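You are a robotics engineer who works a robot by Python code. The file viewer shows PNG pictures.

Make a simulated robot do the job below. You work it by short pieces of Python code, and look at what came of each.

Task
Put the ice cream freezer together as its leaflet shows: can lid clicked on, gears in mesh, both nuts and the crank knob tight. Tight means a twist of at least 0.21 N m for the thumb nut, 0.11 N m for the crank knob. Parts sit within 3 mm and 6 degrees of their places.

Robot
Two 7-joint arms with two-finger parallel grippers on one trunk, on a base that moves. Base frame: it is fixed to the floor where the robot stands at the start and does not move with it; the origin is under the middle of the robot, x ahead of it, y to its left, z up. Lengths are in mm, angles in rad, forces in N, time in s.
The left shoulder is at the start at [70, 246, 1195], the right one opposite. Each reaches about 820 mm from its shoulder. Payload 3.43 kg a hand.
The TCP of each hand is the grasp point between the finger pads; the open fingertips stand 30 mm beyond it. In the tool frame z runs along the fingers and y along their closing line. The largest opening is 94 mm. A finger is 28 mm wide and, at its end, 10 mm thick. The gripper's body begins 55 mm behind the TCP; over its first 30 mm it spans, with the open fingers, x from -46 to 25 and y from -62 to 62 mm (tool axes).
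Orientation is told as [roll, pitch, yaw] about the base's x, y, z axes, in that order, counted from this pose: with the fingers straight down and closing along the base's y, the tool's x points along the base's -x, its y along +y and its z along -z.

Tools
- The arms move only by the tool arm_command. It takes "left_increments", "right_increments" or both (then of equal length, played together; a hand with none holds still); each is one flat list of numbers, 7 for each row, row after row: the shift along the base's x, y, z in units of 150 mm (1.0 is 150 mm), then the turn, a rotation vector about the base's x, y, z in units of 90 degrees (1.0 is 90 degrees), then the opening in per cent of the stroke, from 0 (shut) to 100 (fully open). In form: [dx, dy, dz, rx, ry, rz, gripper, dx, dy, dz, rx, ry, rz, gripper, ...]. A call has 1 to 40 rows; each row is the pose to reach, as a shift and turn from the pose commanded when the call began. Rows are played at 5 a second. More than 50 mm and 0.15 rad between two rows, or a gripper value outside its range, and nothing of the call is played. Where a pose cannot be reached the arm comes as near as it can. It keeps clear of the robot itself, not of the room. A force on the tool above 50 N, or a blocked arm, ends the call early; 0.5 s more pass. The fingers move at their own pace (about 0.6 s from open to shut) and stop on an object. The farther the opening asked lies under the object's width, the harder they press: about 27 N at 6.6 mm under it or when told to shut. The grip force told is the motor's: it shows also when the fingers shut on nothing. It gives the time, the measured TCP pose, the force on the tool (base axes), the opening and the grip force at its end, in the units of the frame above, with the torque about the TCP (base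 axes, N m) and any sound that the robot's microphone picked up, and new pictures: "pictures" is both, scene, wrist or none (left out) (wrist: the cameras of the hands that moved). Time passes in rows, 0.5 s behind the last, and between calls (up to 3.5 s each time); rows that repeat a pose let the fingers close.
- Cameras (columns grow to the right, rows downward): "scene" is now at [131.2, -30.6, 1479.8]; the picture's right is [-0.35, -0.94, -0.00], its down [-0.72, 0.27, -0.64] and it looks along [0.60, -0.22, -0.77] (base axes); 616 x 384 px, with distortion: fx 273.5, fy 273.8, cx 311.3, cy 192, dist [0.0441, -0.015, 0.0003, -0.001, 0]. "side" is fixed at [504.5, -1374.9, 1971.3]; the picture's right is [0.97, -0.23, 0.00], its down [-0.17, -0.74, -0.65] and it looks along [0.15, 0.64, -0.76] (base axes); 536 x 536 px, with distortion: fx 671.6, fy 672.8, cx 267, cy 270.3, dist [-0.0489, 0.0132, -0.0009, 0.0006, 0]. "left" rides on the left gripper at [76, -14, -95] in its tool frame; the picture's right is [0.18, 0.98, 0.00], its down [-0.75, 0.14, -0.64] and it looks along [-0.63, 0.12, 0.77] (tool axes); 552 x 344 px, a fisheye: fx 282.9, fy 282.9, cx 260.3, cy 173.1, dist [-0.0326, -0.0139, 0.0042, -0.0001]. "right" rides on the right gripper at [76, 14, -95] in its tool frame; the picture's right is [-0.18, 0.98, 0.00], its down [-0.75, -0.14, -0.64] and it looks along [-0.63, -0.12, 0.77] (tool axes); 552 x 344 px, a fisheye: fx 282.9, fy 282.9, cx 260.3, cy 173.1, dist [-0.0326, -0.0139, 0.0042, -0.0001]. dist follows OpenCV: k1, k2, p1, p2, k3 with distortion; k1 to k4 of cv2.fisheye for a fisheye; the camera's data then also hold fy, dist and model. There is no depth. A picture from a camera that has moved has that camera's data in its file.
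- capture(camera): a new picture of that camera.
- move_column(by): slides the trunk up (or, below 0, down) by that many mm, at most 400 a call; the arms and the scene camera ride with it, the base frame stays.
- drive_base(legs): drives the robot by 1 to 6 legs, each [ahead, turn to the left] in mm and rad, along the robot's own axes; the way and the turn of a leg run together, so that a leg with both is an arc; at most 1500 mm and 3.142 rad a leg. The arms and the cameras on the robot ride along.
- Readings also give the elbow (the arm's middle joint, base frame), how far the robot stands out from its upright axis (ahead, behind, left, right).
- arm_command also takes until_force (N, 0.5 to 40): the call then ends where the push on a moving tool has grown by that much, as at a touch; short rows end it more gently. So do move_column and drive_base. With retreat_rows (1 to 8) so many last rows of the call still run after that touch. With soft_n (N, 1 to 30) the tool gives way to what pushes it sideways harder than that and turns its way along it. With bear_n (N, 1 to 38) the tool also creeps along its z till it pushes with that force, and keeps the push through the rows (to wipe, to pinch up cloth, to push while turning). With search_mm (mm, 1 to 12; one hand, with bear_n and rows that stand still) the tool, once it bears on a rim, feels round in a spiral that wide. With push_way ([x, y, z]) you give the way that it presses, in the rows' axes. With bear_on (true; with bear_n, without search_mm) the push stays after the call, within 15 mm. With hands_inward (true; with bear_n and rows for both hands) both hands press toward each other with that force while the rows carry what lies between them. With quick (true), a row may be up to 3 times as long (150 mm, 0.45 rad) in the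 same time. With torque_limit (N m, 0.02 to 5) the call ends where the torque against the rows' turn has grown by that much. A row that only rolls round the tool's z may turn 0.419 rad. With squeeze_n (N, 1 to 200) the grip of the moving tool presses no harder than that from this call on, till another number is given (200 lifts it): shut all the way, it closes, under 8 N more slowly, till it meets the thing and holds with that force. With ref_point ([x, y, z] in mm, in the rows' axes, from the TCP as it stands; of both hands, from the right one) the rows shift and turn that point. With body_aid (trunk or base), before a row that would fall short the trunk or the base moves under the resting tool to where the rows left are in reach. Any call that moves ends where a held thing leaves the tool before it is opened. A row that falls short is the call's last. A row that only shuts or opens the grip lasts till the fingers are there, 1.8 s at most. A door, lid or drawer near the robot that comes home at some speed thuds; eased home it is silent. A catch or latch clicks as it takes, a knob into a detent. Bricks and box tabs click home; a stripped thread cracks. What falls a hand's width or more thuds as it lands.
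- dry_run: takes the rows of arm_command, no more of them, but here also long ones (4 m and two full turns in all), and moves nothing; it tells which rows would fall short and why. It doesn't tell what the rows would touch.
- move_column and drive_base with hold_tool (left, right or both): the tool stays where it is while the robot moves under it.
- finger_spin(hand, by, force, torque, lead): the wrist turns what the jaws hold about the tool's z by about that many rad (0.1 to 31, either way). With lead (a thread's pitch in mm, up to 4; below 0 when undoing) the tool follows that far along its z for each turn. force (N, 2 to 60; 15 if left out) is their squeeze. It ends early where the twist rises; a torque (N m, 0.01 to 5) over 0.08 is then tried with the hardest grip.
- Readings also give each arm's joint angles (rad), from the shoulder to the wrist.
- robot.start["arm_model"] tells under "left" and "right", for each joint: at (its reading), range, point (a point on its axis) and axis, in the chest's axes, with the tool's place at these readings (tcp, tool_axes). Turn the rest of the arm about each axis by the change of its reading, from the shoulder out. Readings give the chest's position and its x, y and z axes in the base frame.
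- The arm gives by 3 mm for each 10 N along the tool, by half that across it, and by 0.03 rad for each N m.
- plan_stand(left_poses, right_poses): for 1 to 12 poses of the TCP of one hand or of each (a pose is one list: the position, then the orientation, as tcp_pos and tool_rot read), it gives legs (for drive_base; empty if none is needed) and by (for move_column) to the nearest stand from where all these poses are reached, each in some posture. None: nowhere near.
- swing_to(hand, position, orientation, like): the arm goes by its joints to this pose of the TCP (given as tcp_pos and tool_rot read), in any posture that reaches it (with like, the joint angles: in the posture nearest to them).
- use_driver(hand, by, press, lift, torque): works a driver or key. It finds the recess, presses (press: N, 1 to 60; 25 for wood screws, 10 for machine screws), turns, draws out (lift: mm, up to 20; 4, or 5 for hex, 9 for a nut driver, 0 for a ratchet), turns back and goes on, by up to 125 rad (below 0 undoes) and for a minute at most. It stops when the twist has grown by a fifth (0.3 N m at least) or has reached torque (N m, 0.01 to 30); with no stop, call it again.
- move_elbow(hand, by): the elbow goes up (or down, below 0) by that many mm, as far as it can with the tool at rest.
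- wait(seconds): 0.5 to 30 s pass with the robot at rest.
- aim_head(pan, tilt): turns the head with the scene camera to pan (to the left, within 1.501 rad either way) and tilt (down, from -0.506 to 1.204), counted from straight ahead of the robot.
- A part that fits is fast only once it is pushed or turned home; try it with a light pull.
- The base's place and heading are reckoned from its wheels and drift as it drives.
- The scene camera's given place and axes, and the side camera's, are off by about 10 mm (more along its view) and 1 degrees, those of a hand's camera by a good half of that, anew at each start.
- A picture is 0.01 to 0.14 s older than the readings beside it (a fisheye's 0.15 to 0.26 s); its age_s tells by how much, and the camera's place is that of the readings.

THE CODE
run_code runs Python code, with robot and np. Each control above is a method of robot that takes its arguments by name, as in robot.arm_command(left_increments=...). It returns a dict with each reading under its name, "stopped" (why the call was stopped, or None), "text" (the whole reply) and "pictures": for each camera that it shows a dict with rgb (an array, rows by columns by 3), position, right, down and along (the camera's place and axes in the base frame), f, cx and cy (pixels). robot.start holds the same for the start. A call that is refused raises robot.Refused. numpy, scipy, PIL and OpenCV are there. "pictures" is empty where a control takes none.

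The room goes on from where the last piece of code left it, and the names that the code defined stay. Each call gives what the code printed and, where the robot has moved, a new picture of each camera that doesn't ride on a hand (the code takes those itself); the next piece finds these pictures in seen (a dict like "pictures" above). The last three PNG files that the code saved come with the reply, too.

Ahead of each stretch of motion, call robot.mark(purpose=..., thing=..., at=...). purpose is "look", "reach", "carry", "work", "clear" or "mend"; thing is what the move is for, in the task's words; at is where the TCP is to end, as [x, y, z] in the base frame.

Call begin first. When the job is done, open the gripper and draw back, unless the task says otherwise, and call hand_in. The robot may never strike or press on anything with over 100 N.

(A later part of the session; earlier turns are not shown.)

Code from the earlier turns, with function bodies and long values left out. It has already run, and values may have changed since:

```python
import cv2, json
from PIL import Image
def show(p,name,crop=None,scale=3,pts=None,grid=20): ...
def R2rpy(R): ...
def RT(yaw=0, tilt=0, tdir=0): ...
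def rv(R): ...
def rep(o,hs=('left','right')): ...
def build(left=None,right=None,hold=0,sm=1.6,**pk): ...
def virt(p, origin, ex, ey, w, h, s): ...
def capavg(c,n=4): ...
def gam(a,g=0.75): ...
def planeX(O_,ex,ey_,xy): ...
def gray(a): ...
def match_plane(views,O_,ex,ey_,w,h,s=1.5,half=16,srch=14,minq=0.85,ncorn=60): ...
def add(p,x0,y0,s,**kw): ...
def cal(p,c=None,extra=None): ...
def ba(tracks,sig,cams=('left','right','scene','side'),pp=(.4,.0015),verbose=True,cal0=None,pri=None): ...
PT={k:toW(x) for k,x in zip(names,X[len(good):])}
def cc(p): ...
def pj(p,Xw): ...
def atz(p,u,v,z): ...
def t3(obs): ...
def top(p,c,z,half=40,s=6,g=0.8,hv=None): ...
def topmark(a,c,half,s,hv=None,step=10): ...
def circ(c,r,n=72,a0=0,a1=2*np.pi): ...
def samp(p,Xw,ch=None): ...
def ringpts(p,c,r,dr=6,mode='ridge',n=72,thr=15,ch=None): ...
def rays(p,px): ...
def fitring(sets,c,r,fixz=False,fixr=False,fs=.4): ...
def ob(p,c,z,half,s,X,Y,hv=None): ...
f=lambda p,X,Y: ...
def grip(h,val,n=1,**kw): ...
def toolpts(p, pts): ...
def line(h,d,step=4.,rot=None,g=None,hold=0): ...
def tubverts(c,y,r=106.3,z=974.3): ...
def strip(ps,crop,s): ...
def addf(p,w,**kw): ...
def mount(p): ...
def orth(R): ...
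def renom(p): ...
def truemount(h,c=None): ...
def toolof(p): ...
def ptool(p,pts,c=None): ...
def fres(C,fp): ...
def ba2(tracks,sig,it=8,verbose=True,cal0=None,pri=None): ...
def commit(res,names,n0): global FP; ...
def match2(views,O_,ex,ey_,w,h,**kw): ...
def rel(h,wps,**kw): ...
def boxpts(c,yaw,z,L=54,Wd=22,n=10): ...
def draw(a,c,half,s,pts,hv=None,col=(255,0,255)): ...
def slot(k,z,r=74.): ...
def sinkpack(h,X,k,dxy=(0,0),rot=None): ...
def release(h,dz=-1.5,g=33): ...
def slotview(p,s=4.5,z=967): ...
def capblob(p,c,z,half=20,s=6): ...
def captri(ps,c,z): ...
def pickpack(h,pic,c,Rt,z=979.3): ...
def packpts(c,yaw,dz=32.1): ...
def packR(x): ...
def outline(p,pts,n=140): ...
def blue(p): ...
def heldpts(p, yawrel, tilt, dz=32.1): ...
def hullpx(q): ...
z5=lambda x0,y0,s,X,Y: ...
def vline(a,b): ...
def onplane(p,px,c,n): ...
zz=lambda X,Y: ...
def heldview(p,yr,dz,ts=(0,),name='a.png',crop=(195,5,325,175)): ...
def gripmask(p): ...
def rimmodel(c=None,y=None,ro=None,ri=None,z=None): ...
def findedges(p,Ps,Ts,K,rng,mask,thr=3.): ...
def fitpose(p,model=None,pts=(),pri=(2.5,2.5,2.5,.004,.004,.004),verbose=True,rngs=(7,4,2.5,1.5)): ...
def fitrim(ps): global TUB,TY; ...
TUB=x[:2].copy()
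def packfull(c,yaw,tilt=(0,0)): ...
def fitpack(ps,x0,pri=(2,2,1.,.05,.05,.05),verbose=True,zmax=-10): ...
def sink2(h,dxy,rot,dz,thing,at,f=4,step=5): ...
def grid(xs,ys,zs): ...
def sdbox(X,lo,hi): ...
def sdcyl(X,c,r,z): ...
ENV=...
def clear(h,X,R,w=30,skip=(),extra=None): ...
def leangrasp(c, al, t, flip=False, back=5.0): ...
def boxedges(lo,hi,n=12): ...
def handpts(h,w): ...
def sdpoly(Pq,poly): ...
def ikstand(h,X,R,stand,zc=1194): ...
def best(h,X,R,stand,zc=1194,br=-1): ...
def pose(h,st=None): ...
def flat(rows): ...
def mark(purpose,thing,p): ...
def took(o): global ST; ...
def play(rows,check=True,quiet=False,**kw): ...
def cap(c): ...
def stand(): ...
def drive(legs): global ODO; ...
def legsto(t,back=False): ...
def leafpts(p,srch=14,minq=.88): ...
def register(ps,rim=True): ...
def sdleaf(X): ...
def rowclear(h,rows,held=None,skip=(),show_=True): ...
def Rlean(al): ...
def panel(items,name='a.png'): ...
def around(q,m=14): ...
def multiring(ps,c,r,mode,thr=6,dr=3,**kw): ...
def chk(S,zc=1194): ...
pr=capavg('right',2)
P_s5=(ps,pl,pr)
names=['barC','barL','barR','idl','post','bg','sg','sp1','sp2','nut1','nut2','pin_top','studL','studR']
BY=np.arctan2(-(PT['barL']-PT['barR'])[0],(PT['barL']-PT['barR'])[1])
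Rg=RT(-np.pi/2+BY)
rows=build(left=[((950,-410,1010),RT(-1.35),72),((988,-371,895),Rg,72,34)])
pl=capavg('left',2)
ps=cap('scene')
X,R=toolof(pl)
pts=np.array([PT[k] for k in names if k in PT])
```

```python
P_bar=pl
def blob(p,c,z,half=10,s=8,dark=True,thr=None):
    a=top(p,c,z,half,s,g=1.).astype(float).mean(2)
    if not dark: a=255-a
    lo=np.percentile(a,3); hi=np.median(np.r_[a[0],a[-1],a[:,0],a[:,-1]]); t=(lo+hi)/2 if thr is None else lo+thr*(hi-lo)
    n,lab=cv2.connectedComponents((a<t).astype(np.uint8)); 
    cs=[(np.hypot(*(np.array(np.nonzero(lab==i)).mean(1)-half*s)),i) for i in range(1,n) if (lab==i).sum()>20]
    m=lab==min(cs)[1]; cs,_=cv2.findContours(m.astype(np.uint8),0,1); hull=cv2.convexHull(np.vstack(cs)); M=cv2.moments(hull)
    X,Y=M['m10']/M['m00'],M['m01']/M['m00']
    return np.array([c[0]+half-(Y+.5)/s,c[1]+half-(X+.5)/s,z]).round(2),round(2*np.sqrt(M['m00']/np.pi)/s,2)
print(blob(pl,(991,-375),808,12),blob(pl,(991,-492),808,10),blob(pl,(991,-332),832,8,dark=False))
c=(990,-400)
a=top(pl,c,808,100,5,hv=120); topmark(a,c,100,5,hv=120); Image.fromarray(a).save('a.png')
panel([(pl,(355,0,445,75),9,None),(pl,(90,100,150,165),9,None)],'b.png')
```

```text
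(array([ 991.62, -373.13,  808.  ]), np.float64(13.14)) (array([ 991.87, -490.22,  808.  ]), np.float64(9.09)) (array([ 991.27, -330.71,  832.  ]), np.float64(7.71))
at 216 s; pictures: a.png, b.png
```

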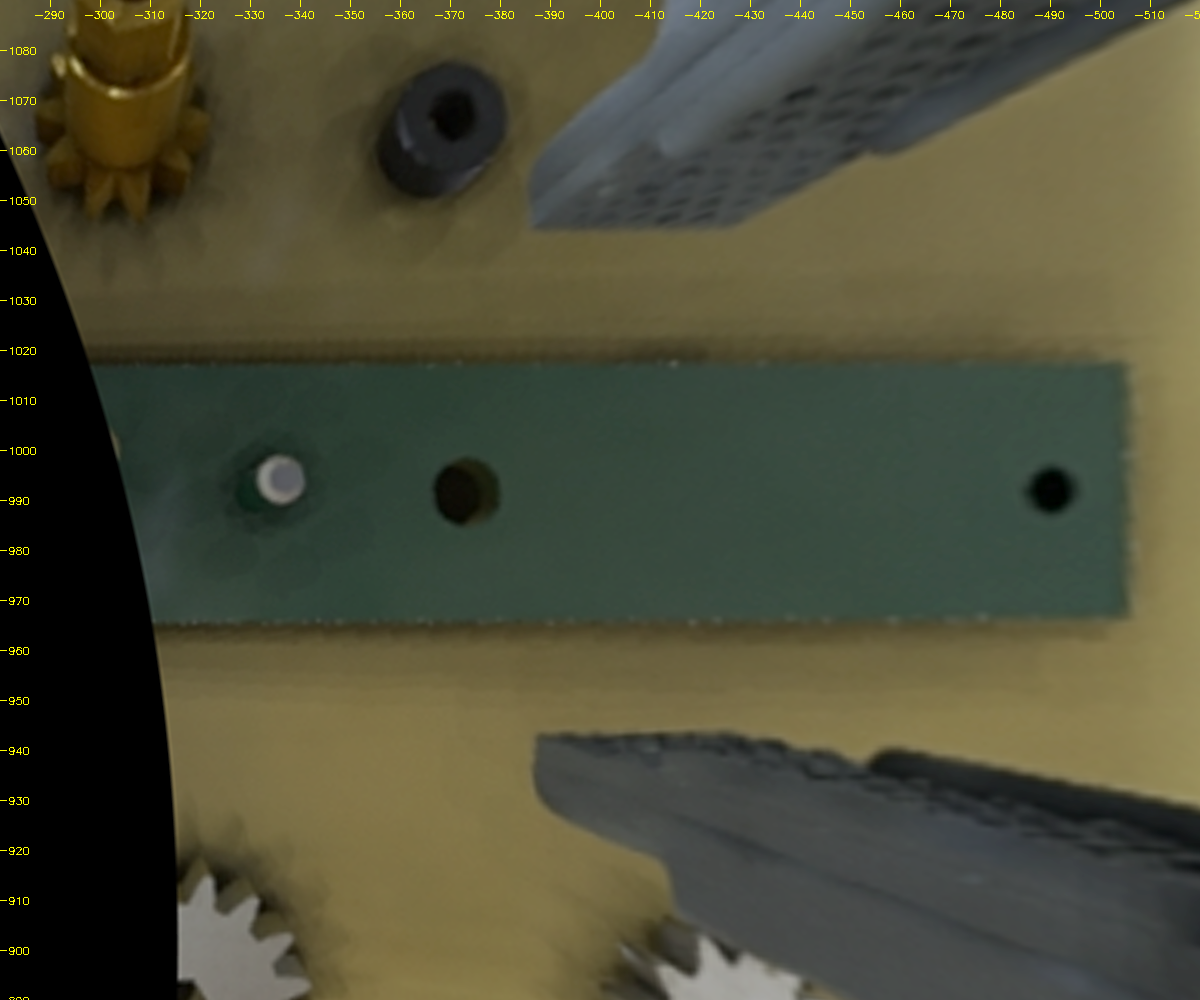

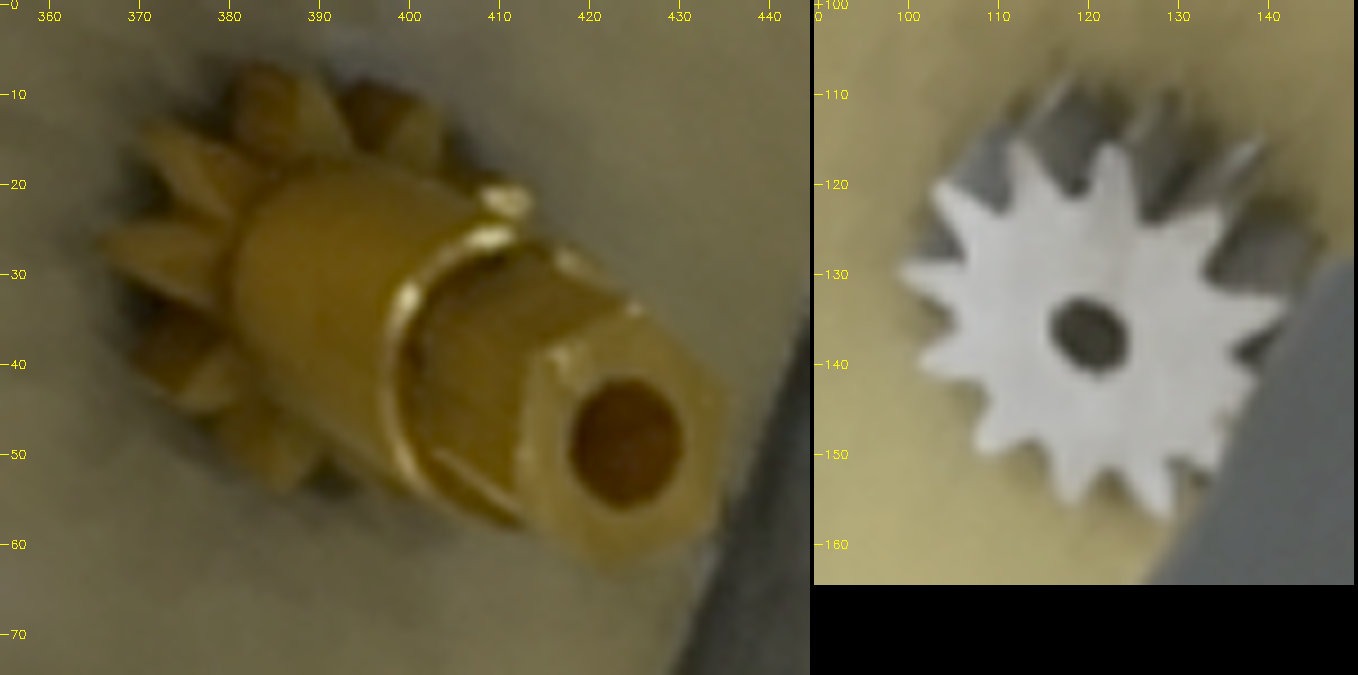

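```python
X,R=toolof(pl)
mark('reach','lower bar',(988,-371,831))
d=np.array([991.6,-370.0,831.3])-X; rot=rv(RT(-np.pi/2+.003)@R.T); print(d,rot)
n=11; s=np.arange(1,n+1)/n; k=np.minimum(1,np.arange(1,n+1)/4)
r=np.c_[d[0]*k,d[1]*k,d[2]*s,np.outer(k,rot),72-6*s]
o=play({'left':r},until_force=3)
pl=capavg('left',2); X,R=toolof(pl); print(X,R2rpy(R))
print(blob(pl,(991,-373),808,12),blob(pl,(991,-331),832,8,dark=False))
show(dict(rgb=gam(pl['rgb'])),'a.png',None,2.5)
```

```text
[  4.20307476   1.30011671 -64.68957531] [-0.00163478 -0.00229414 -0.00370645]
t=219 stopped=None
 left p=[ 992.5 -369.   830.4] rpy=[ 0.002  0.004 -1.572] F=[ 0.7 -0.  -0.2] T=[0.01 0.01 0.01] w=62.6 gf=0.2 q=[ 1.48  0.34  1.19  1.25 -1.13 -1.36  0.03]
 left joints allow a turn about the tool's z of: [2.967, -3.84]
[ 992.10834461 -369.19110997  830.61437351] [ 0.00226715  0.00270704 -1.57136167]
(array([ 990.57, -374.69,  808.  ]), np.float64(13.25)) (array([ 989.18, -330.84,  832.  ]), np.float64(5.69))
at 219 s; pictures: scene, side, a.png
```

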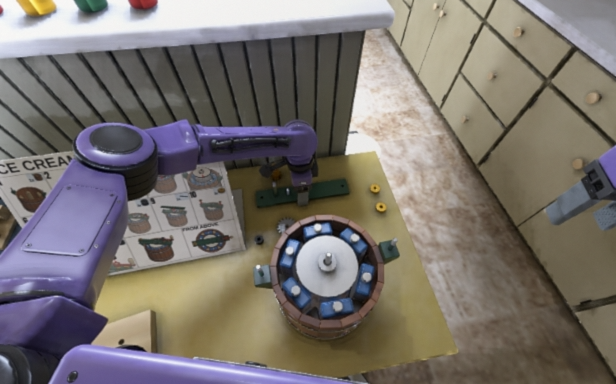

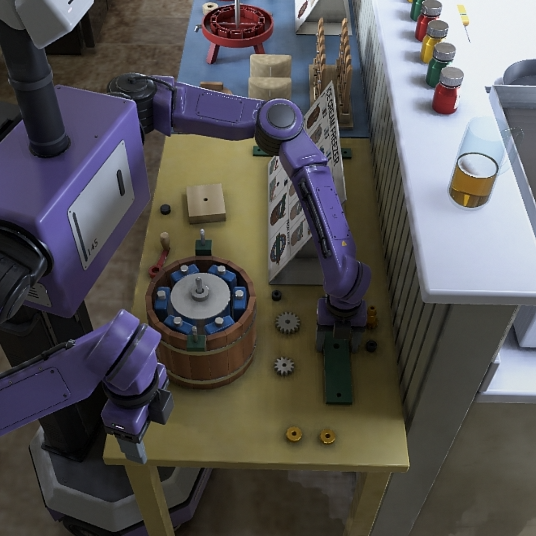

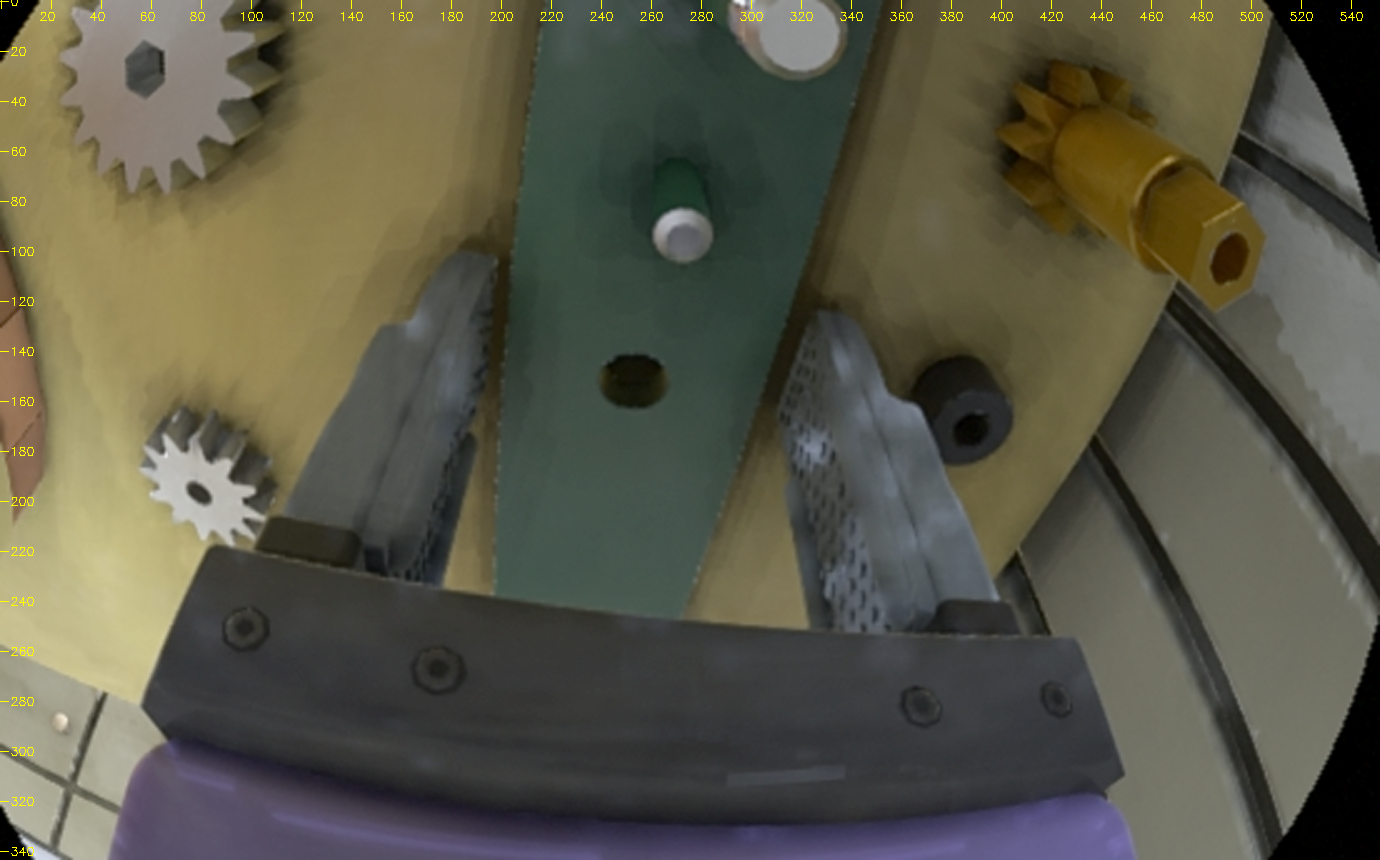

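```python
P_bar2=pl
r=np.array([[-1.2,0,0,0,0,0,0]]*3,float)
o=play({'left':r},check=False,squeeze_n=200)
pl=capavg('left',3); X,R=toolof(pl); print(X,R2rpy(R))
print(blob(pl,(991,-373),808,12))
P_bar3=pl
c=(991,-375)
a=top(pl,c,808,45,6,hv=100); topmark(a,c,45,6,hv=100); Image.fromarray(a).save('a.png')
```

```text
t=220 stopped=None
 left p=[ 991.4 -369.3  828.8] rpy=[-0.003  0.002 -1.571] F=[0.4 0.7 0.5] T=[0.05 0.11 0.01] w=52.1 gf=27.0 q=[ 1.48  0.34  1.19  1.24 -1.13 -1.37  0.02]
 left joints allow a turn about the tool's z of: [3.142, -3.84] | left_mean force: [0.94, -0.4, 0.39] | right_mean force: [0.16, -0.27, 0.11]
[ 990.79080389 -369.79740152  828.55342891] [-0.00289951  0.00200711 -1.57071337]
(array([ 990.52, -373.69,  808.  ]), np.float64(13.09))
at 220 s; pictures: scene, side, a.png
```

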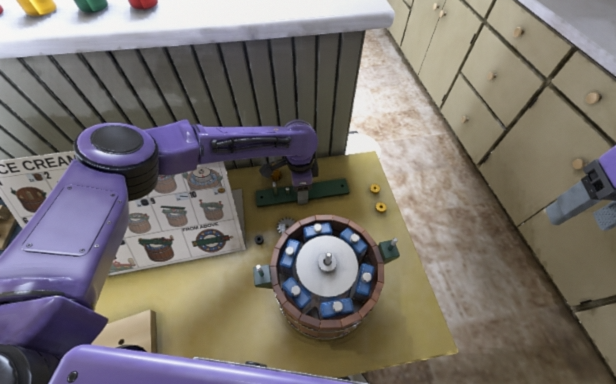

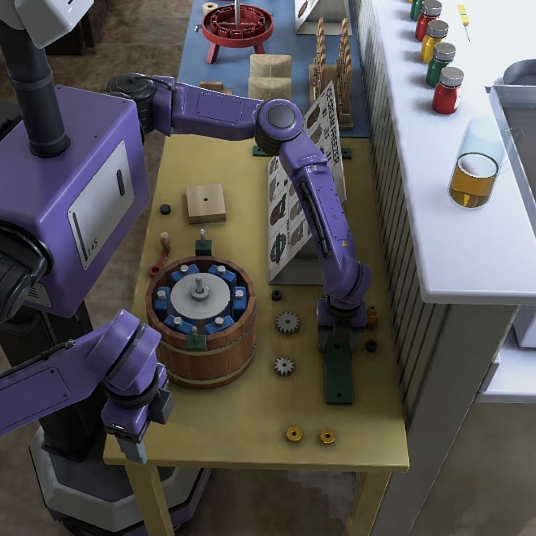

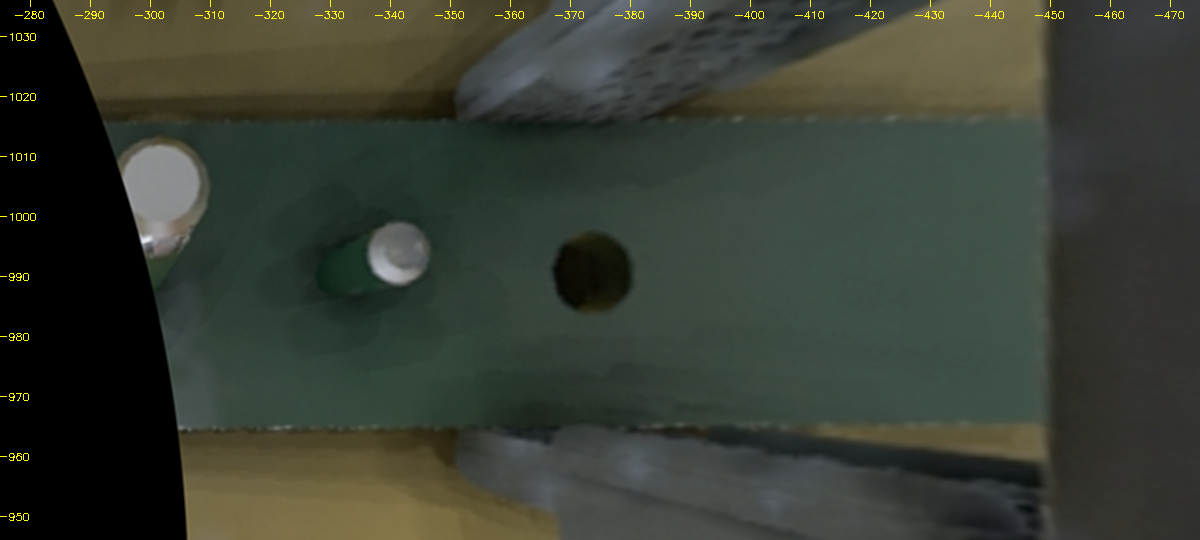

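```python
held=np.vstack([grid(np.linspace(-139,129,28),(-26,0,26),(22,30)),[[72,0,-38]]])
YB=np.radians(1.8)
rows=build(left=[((989,-371,870),None,0,22),((965,-385,960),RT(-1.75),0,32),((900,-400,1060),RT(-2.5),0),((850,-400,1088),RT(-3.5),0),((790,-393,1088),RT(-4.3),0),((714.7,-386.7,1080),RT(-1.5*np.pi+YB-.003),0,24),((714.7,-386.7,1071),None,0,9)],hold=0)
print(len(rows['left']))
rowclear('left',rows,held=held,skip=(('finger','table'),('held','table')))
play(rows,check='only');
```

```text
29
clear [28, 30, 32, 44, 62, 58, 60, 64, 44, 35, 46, 54, 50, 33, 24, 27, 29, 33, 35, 40, 39, 35, 32, 28, 26, 24, 20, 14, 11] worst (11.0, 'held', 'studs') row 28
29 every row is in reach
at 220 s; pictures: scene, side
```

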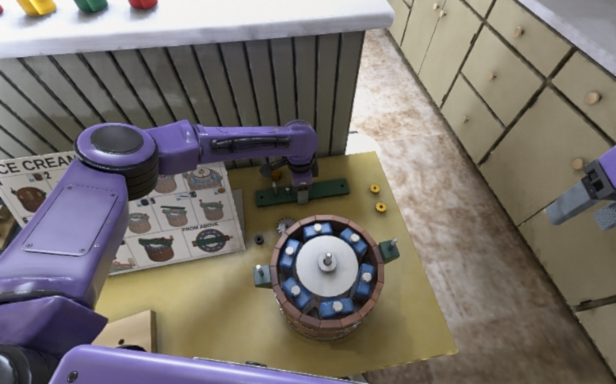

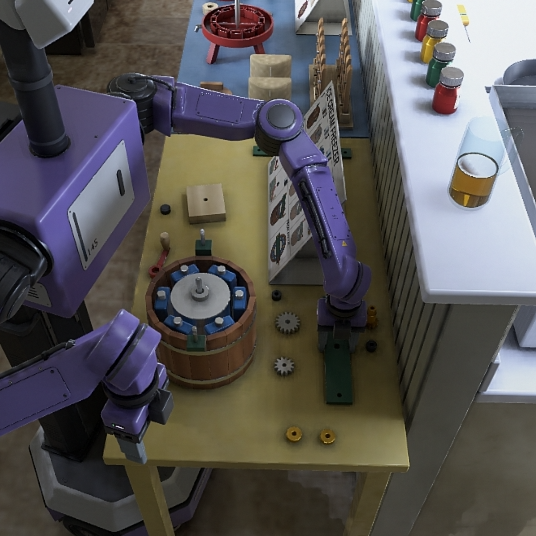

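```python
mark('carry','lower bar',(714.7,-386.7,1018))
o=play(rows)
pl=capavg('left',3); ps=capavg('scene',3); pd=capavg('side',3)
fitpose(ps,pri=(.7,.7,.7,.001,.001,.001)); fitpose(pl,pri=(1.5,1.5,1.5,.002,.002,.002))
show(dict(rgb=gam(pl['rgb'])),'a.png',None,2.5,pts=pj(pl,rimmodel()[0]))
panel([(ps,(230,190,430,330),5,None),(pd,(150,200,260,370),4,None)],'b.png')
```

```text
t=227 stopped=None
 left p=[ 716.  -385.5 1073.5] rpy=[ 3.000e-03 -1.000e-03  1.604e+00] F=[-0.1 -0.4 -4.2] T=[-0.    0.01  0.01] w=52.1 gf=27.5 q=[ 1.58  0.36  1.81  2.15 -0.64 -2.2  -1.79]
 left joints allow a turn about the tool's z of: [1.745, -6.109]
scene 117 n 130 med 0.2 extra [-0.   1.1  1.6] [ 0.0004 -0.0001 -0.0005] 
left 116 n 78 med 0.1 extra [ 3.1  0.  -0.1] [-0.0008 -0.0003  0.0005] tool [ 712.1 -386.6 1073.4] shift [-3.  -0.8  0. ] [ 3.000e-03 -1.000e-03  1.603e+00]
at 227 s; pictures: scene, side, a.png, b.png
```

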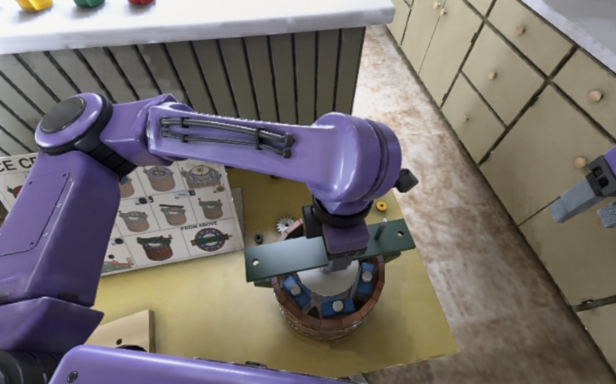

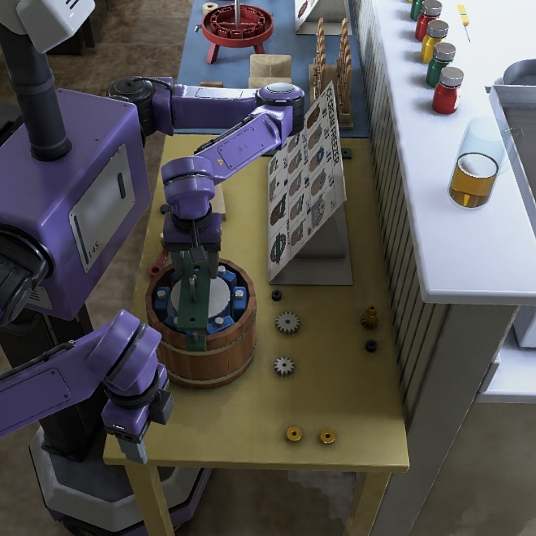

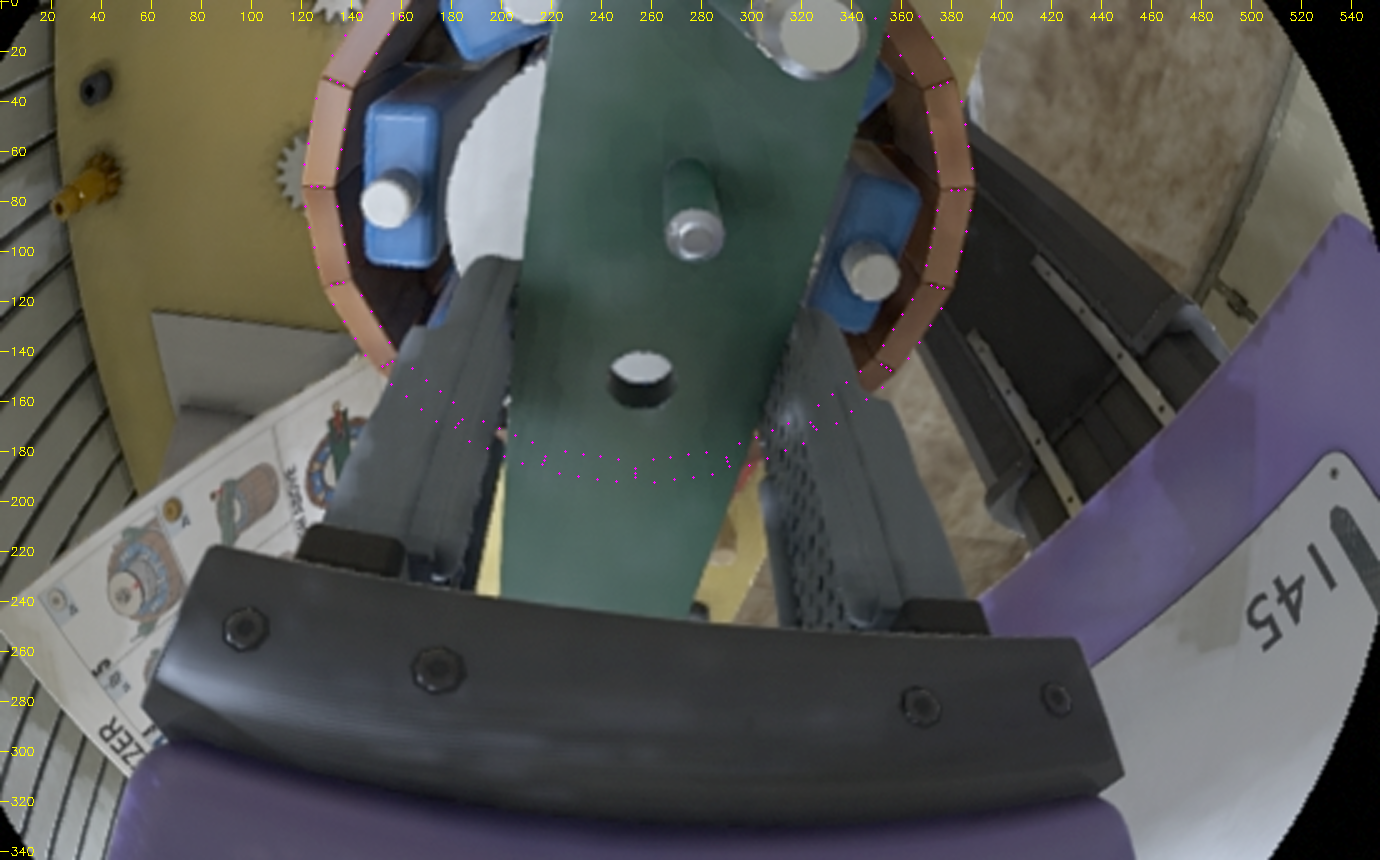

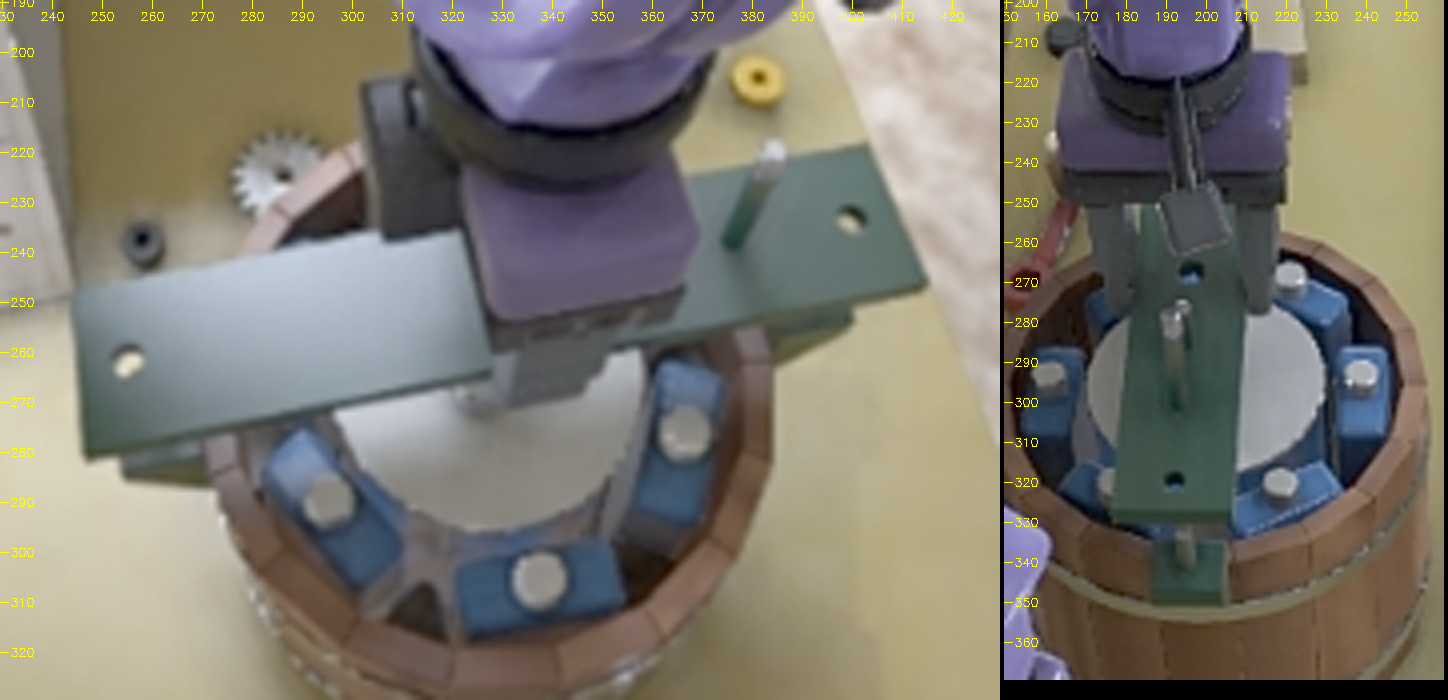

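```python
X,R=toolof(pl)
def barpts(X,R,x0=-5.,dy=0.003,zt=22.3,L=117.7):
    f=lambda x,y,z: X+R@np.array([x0+x,y-dy*x*1.0,z])
    return f
f=barpts(X,R)
hR,hC,hL=f(117.7,0,22.3),f(0,0,22.3),f(-117.7,0,22.3); print(hL.round(1),hC.round(1),hR.round(1))
print('centre hole hand',blob(pl,hC,hC[2],12,thr=.5)[0] if 0 else '')
ims=[]
for q,c in ((ps,hL),(ps,hR),(pd,hR),(pd,hC),(pl,hC)):
    a=top(q,c,c[2],30,6,hv=22); topmark(a,c,30,6,hv=22); draw(a,c,30,6,circ(c,4.6 if c is not hC else 6.6,24),hv=22)
    draw(a,c,30,6,[f(x,y,22.3) for x in np.arange(-133.5,134,3) for y in (-26,26)]+[f(x,y,22.3) for x in (-133.5,133.5) for y in np.arange(-26,27,3)],hv=22); ims.append(a)
Image.fromarray(np.hstack(ims)).save('a.png')
panel([(pd,(180,305,210,345),14,pj(pd,np.vstack([circ(np.r_[718.2,-499.5,1029],4,16),circ(hR,4.6,16)])))],'b.png')
```

```text
[ 707.7 -264.  1051.2] [ 711.9 -381.6 1051.1] [ 716.  -499.2 1051. ]
centre hole hand
at 227 s; pictures: a.png, b.png
```

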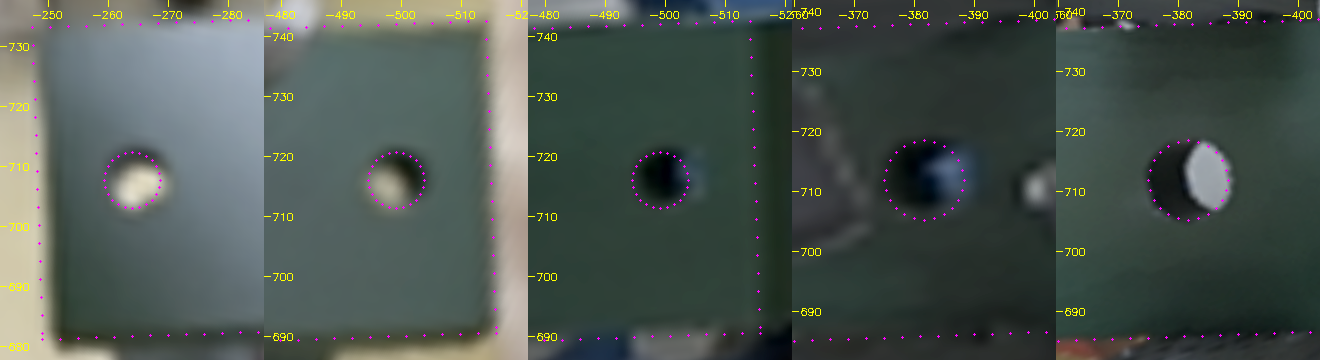

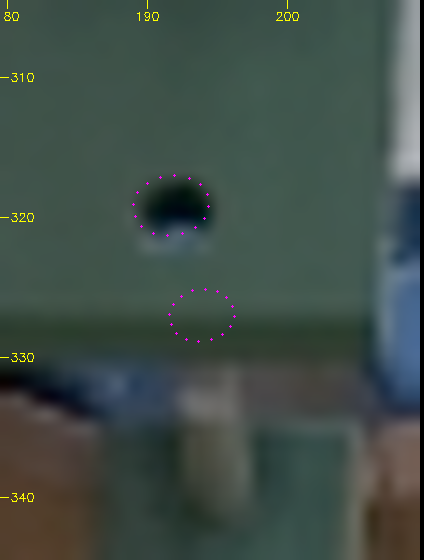

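```python
mark('carry','lower bar',(714.7,-386.7,1018))
rot=rv(RT(1.5997)@R.T); print(rot)
zs=[-2,-5,-8,-11,-14,-16,-18,-20,-22]
r=np.array([[2.5*k,0,z,*(rot*k),0] for z,k in zip(zs,[.6,1,1,1,1,1,1,1,1])])
o=play({'left':r},until_force=2.5)
def lookbar():
    global pl,ps,pd,X,R,f
    pl=capavg('left',2); ps=capavg('scene',3); pd=capavg('side',3)
    fitpose(ps,pri=(.7,.7,.7,.001,.001,.001)); fitpose(pl,pri=(1.5,1.5,1.5,.002,.002,.002))
    X,R=toolof(pl); f=barpts(X,R)
    hR,hC,hL=f(117.7,0,22.3),f(0,0,22.3),f(-117.7,0,22.3); print(hL.round(1),hC.round(1),hR.round(1))
    ims=[]
    for q,c in ((ps,hL),(ps,hR),(pd,hR),(pd,hC),(pl,hC)):
        a=top(q,c,c[2],30,6,hv=22); topmark(a,c,30,6,hv=22); draw(a,c,30,6,circ(c,4.6 if c is not hC else 6.6,24),hv=22)
        draw(a,c,30,6,[f(x,y,22.3) for x in np.arange(-133.5,134,3) for y in (-26,26)]+[f(x,y,22.3) for x in (-133.5,133.5) for y in np.arange(-26,27,3)],hv=22); ims.append(a)
    Image.fromarray(np.hstack(ims)).save('a.png')
lookbar()
```

```text
[-0.00056302 -0.00316299 -0.00331177]
t=229 stopped=stopped in row 9 (left hand): the force on the tool changed by as much as was asked; the commanded pose now lies on the row's line, as far along as the tool got
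 left p=[ 718.2 -387.2 1057.9] rpy=[ 0.005 -0.01   1.595] F=[ 0.1  0.2 -3.5] T=[-0.01 -0.01  0.02] w=52.1 gf=26.9 q=[ 1.55  0.36  1.78  2.15 -0.69 -2.2  -1.81]
 left joints allow a turn about the tool's z of: [1.571, -6.109] | stopped in row 9 (left hand): the force on the tool changed by as much as was asked; the commanded pose now lies on the row's line, as far along as the tool got
scene 120 n 134 med 0.22 extra [0.7 1.2 2.3] [ 0.0006 -0.0002 -0.0084] 
left 119 n 76 med 0.11 extra [ 2.1 -0.1  1.2] [-0.0001  0.0004 -0.0016] tool [ 715.5 -387.4 1056.3] shift [-2.1  0.3 -0.9] [ 0.005 -0.009  1.593]
[ 712.2 -264.5 1035.2] [ 715.3 -382.1 1034.1] [ 718.3 -499.8 1033. ]
at 229 s; pictures: scene, side, a.png
```

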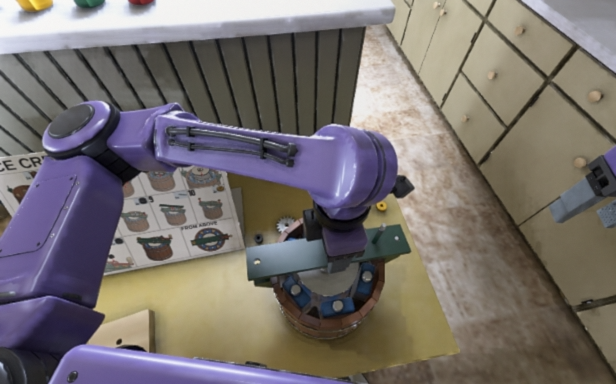

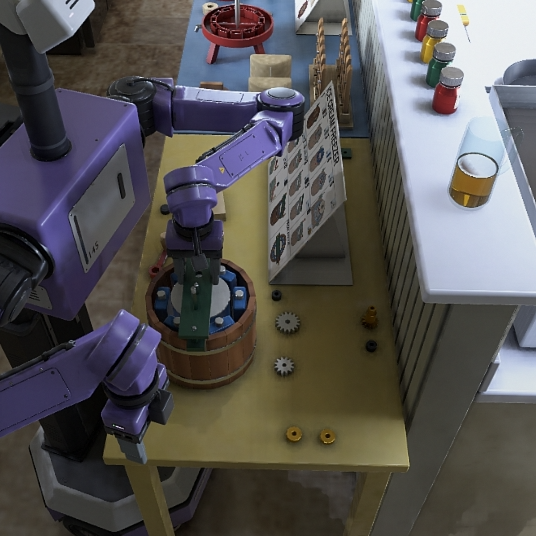

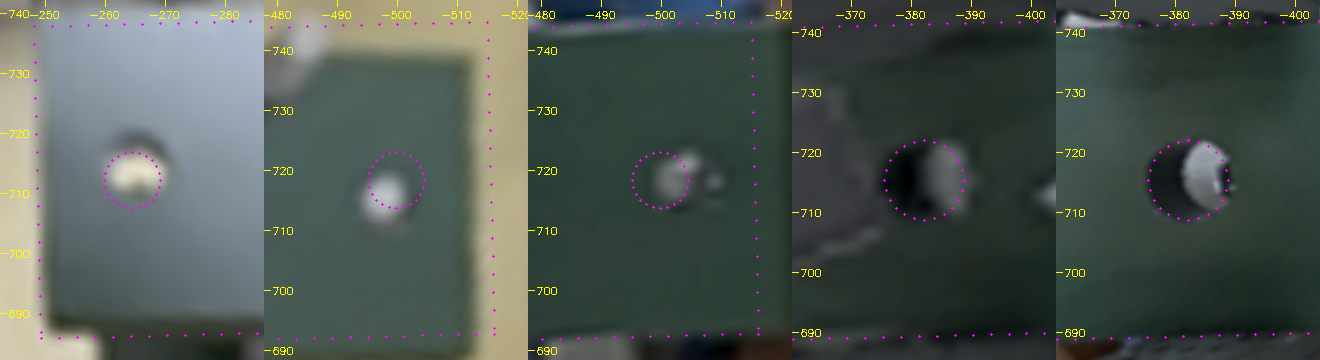

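```python
lp=leafpts(ps); print(len(lp))
fitpose(ps,pts=lp,pri=(.7,.7,.7,.001,.001,.001))
panel([(ps,(240,240,280,290),14,pj(ps,circ(np.r_[710.8,-264,1029],4,16))),(ps,(380,215,420,265),14,pj(ps,circ(np.r_[718.2,-499.5,1029],4,16))),(pd,(180,310,210,360),14,pj(pd,circ(np.r_[718.2,-499.5,1029],4,16)))],'a.png')
show(dict(rgb=gam(pl['rgb'])),'b.png',(120,0,400,260),4,pts=np.vstack([pj(pl,rimmodel()[0]),pj(pl,[f(x,y,22.3) for x in np.arange(-133.5,134,3) for y in (-26,26)]),pj(pl,circ(f(43,0,-1.7),4,16)),pj(pl,circ(f(77,0,-37.5),4,16))]))
```

```text
65
scene 120 n 130 med 0.17 extra [0.  0.9 0.9] [ 0.0003  0.0006 -0.0011]
at 229 s; pictures: a.png, b.png
```

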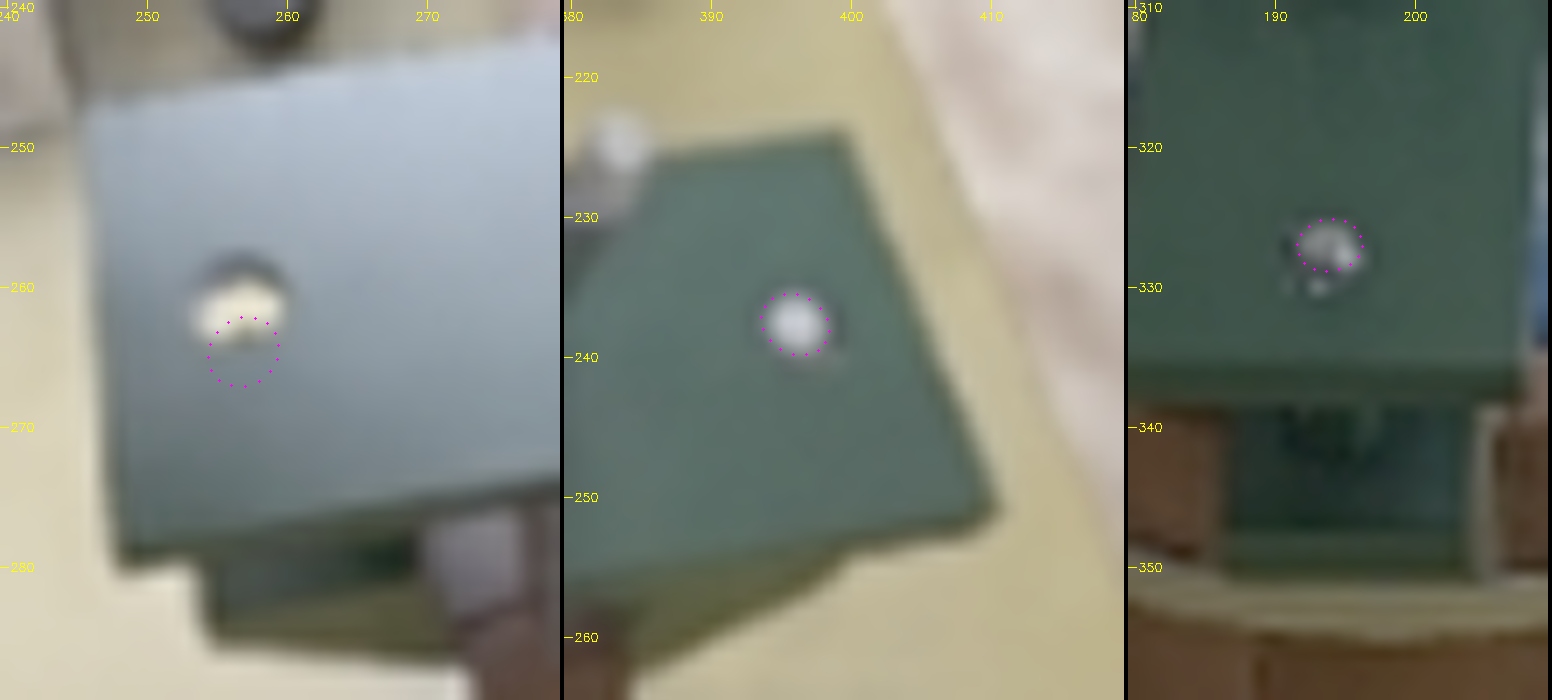

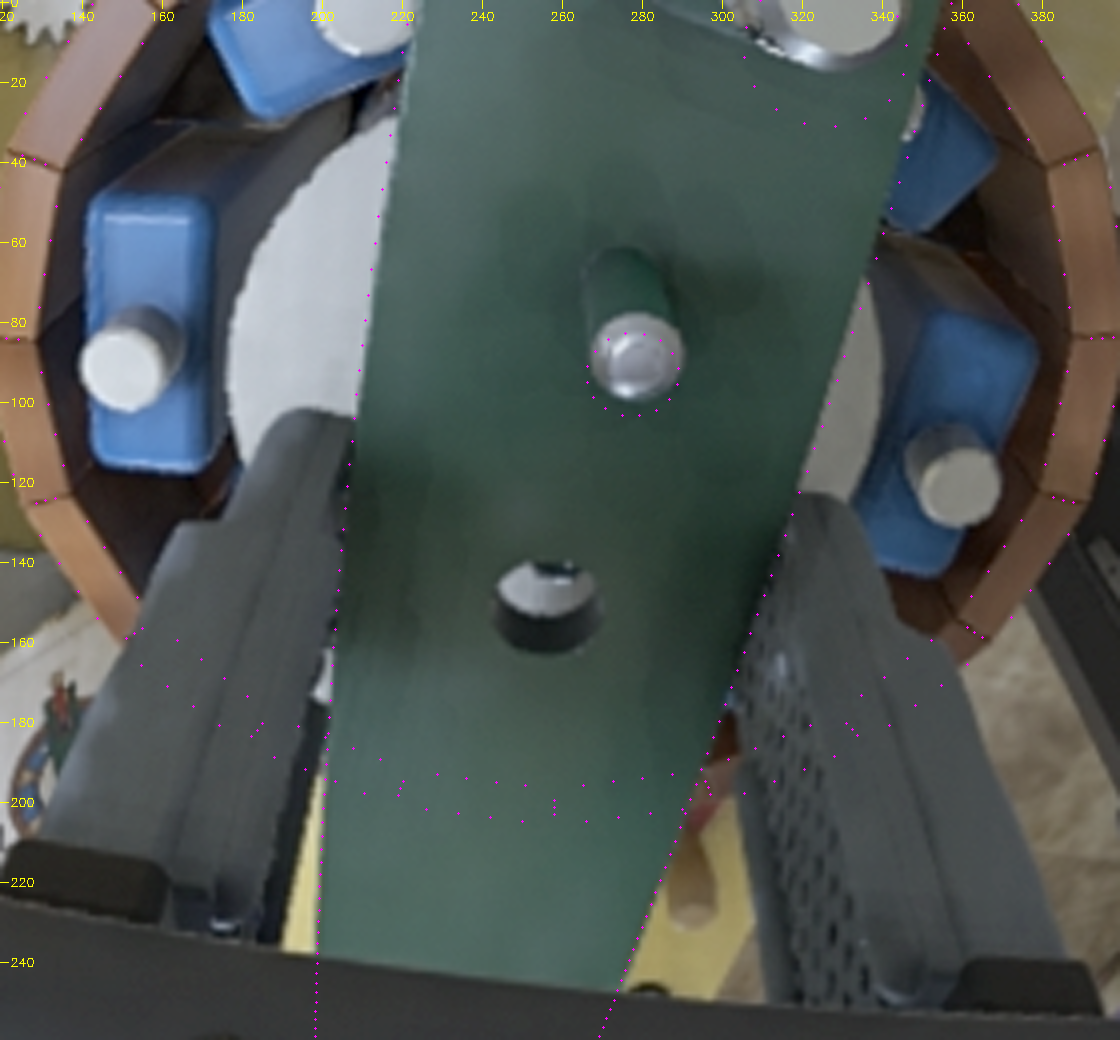

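```python
print('top ring',atz(ps,256.5,261.0,1037.5).round(1),'far edge of lower ring',atz(ps,256.3,259.4,1029.5).round(1),'near edge of upper ring',atz(ps,256.7,263.9,1037.5).round(1))
c=np.array([713,-264.5,1037.5])
ims=[]
for z in (1037.5,1029.5):
    a=top(ps,c,z,32,12,hv=22); topmark(a,c,32,12,hv=22,step=5); draw(a,c,32,12,circ((710.8,-264,z),4,24),hv=22); ims.append(a)
Image.fromarray(np.hstack(ims)).save('a.png')
# earlier view of the stud from this stand
q=P_s5[0]; print(blob(q,(711,-264),1029,7,dark=False), blob(q,(718,-499.5),1029,7,dark=False))
```

```text
top ring [ 713.6 -264.9 1037.5] far edge of lower ring [ 719.3 -263.6 1029.5] near edge of upper ring [ 708.8 -265.  1037.5]
(array([ 710.76, -263.91, 1029.  ]), np.float64(6.13)) (array([ 717.  , -503.99, 1029.  ]), np.float64(8.46))
at 229 s; pictures: a.png
```

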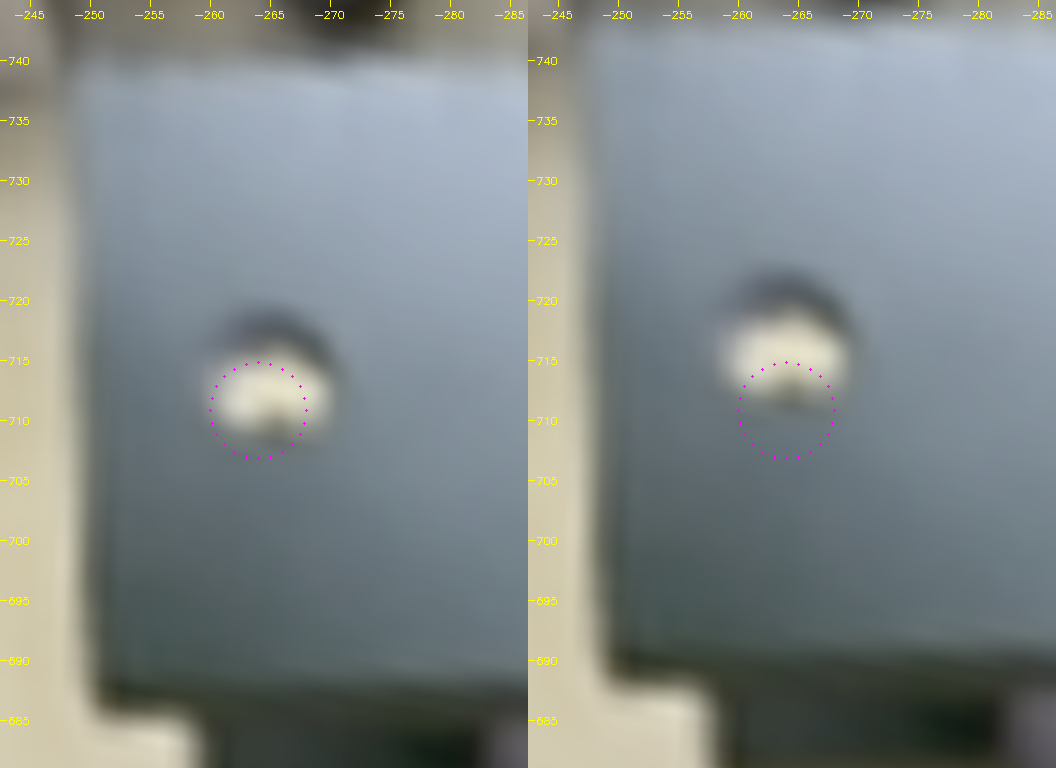

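```python
mark('carry','lower bar',(714.7,-386.7,1018))
r=np.array([[-1.3,.3,0.5,0,0,.010,0],[-1.3,.3,0.5,0,0,.010,0],[-1.3,.5,-2,-.008,0,.010,0],[-1.3,.7,-4,-.016,0,.010,0],[-1.3,.9,-6,-.024,0,.010,0],[-1.3,1.1,-8,-.03,0,.010,0],[-1.3,1.2,-10,-.036,0,.010,0]],float)
o=play({'left':r},until_force=2.5)
def lookbar():
    global pl,ps,pd,X,R,f
    pl=capavg('left',2); ps=capavg('scene',3); pd=capavg('side',3)
    fitpose(ps,pts=leafpts(ps),pri=(.7,.7,.7,.001,.001,.001)); fitpose(pl,pri=(1.5,1.5,1.5,.002,.002,.002))
    X,R=toolof(pl)
    panel([(ps,(240,240,280,290),12,pj(ps,circ(np.r_[710.8,-264,1029],4,16))),(ps,(375,215,415,265),12,pj(ps,circ(np.r_[718.2,-499.5,1029],4,16))),(pd,(180,310,210,360),12,pj(pd,circ(np.r_[718.2,-499.5,1029],4,16))),(pl,(220,60,320,200),4,None)],'a.png')
lookbar()
```

```text
t=231 stopped=stopped in row 7 (left hand): the force on the tool changed by as much as was asked; the commanded pose now lies on the row's line, as far along as the tool got
 left p=[ 714.6 -385.9 1049.1] rpy=[1.000e-03 2.800e-02 1.607e+00] F=[ 2.   0.4 -5.9] T=[ 0.02 -0.03  0.04] w=52.1 gf=27.1 q=[ 1.5   0.38  1.79  2.2  -0.76 -2.16 -1.81]
 left joints allow a turn about the tool's z of: [1.571, -6.283] | stopped in row 7 (left hand): the force on the tool changed by as much as was asked; the commanded pose now lies on the row's line, as far along as the tool got
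scene 123 n 136 med 0.19 extra [-0.1  0.6  0.5] [ 0.0005  0.0002 -0.0007] 
left 122 n 78 med 0.11 extra [ 1.3 -0.3  1.1] [-0.0002  0.0004 -0.0014] tool [ 713.2 -385.9 1047.5] shift [-1.4  0.2 -1. ] [1.000e-03 2.800e-02 1.606e+00]
at 231 s; pictures: scene, side, a.png
```

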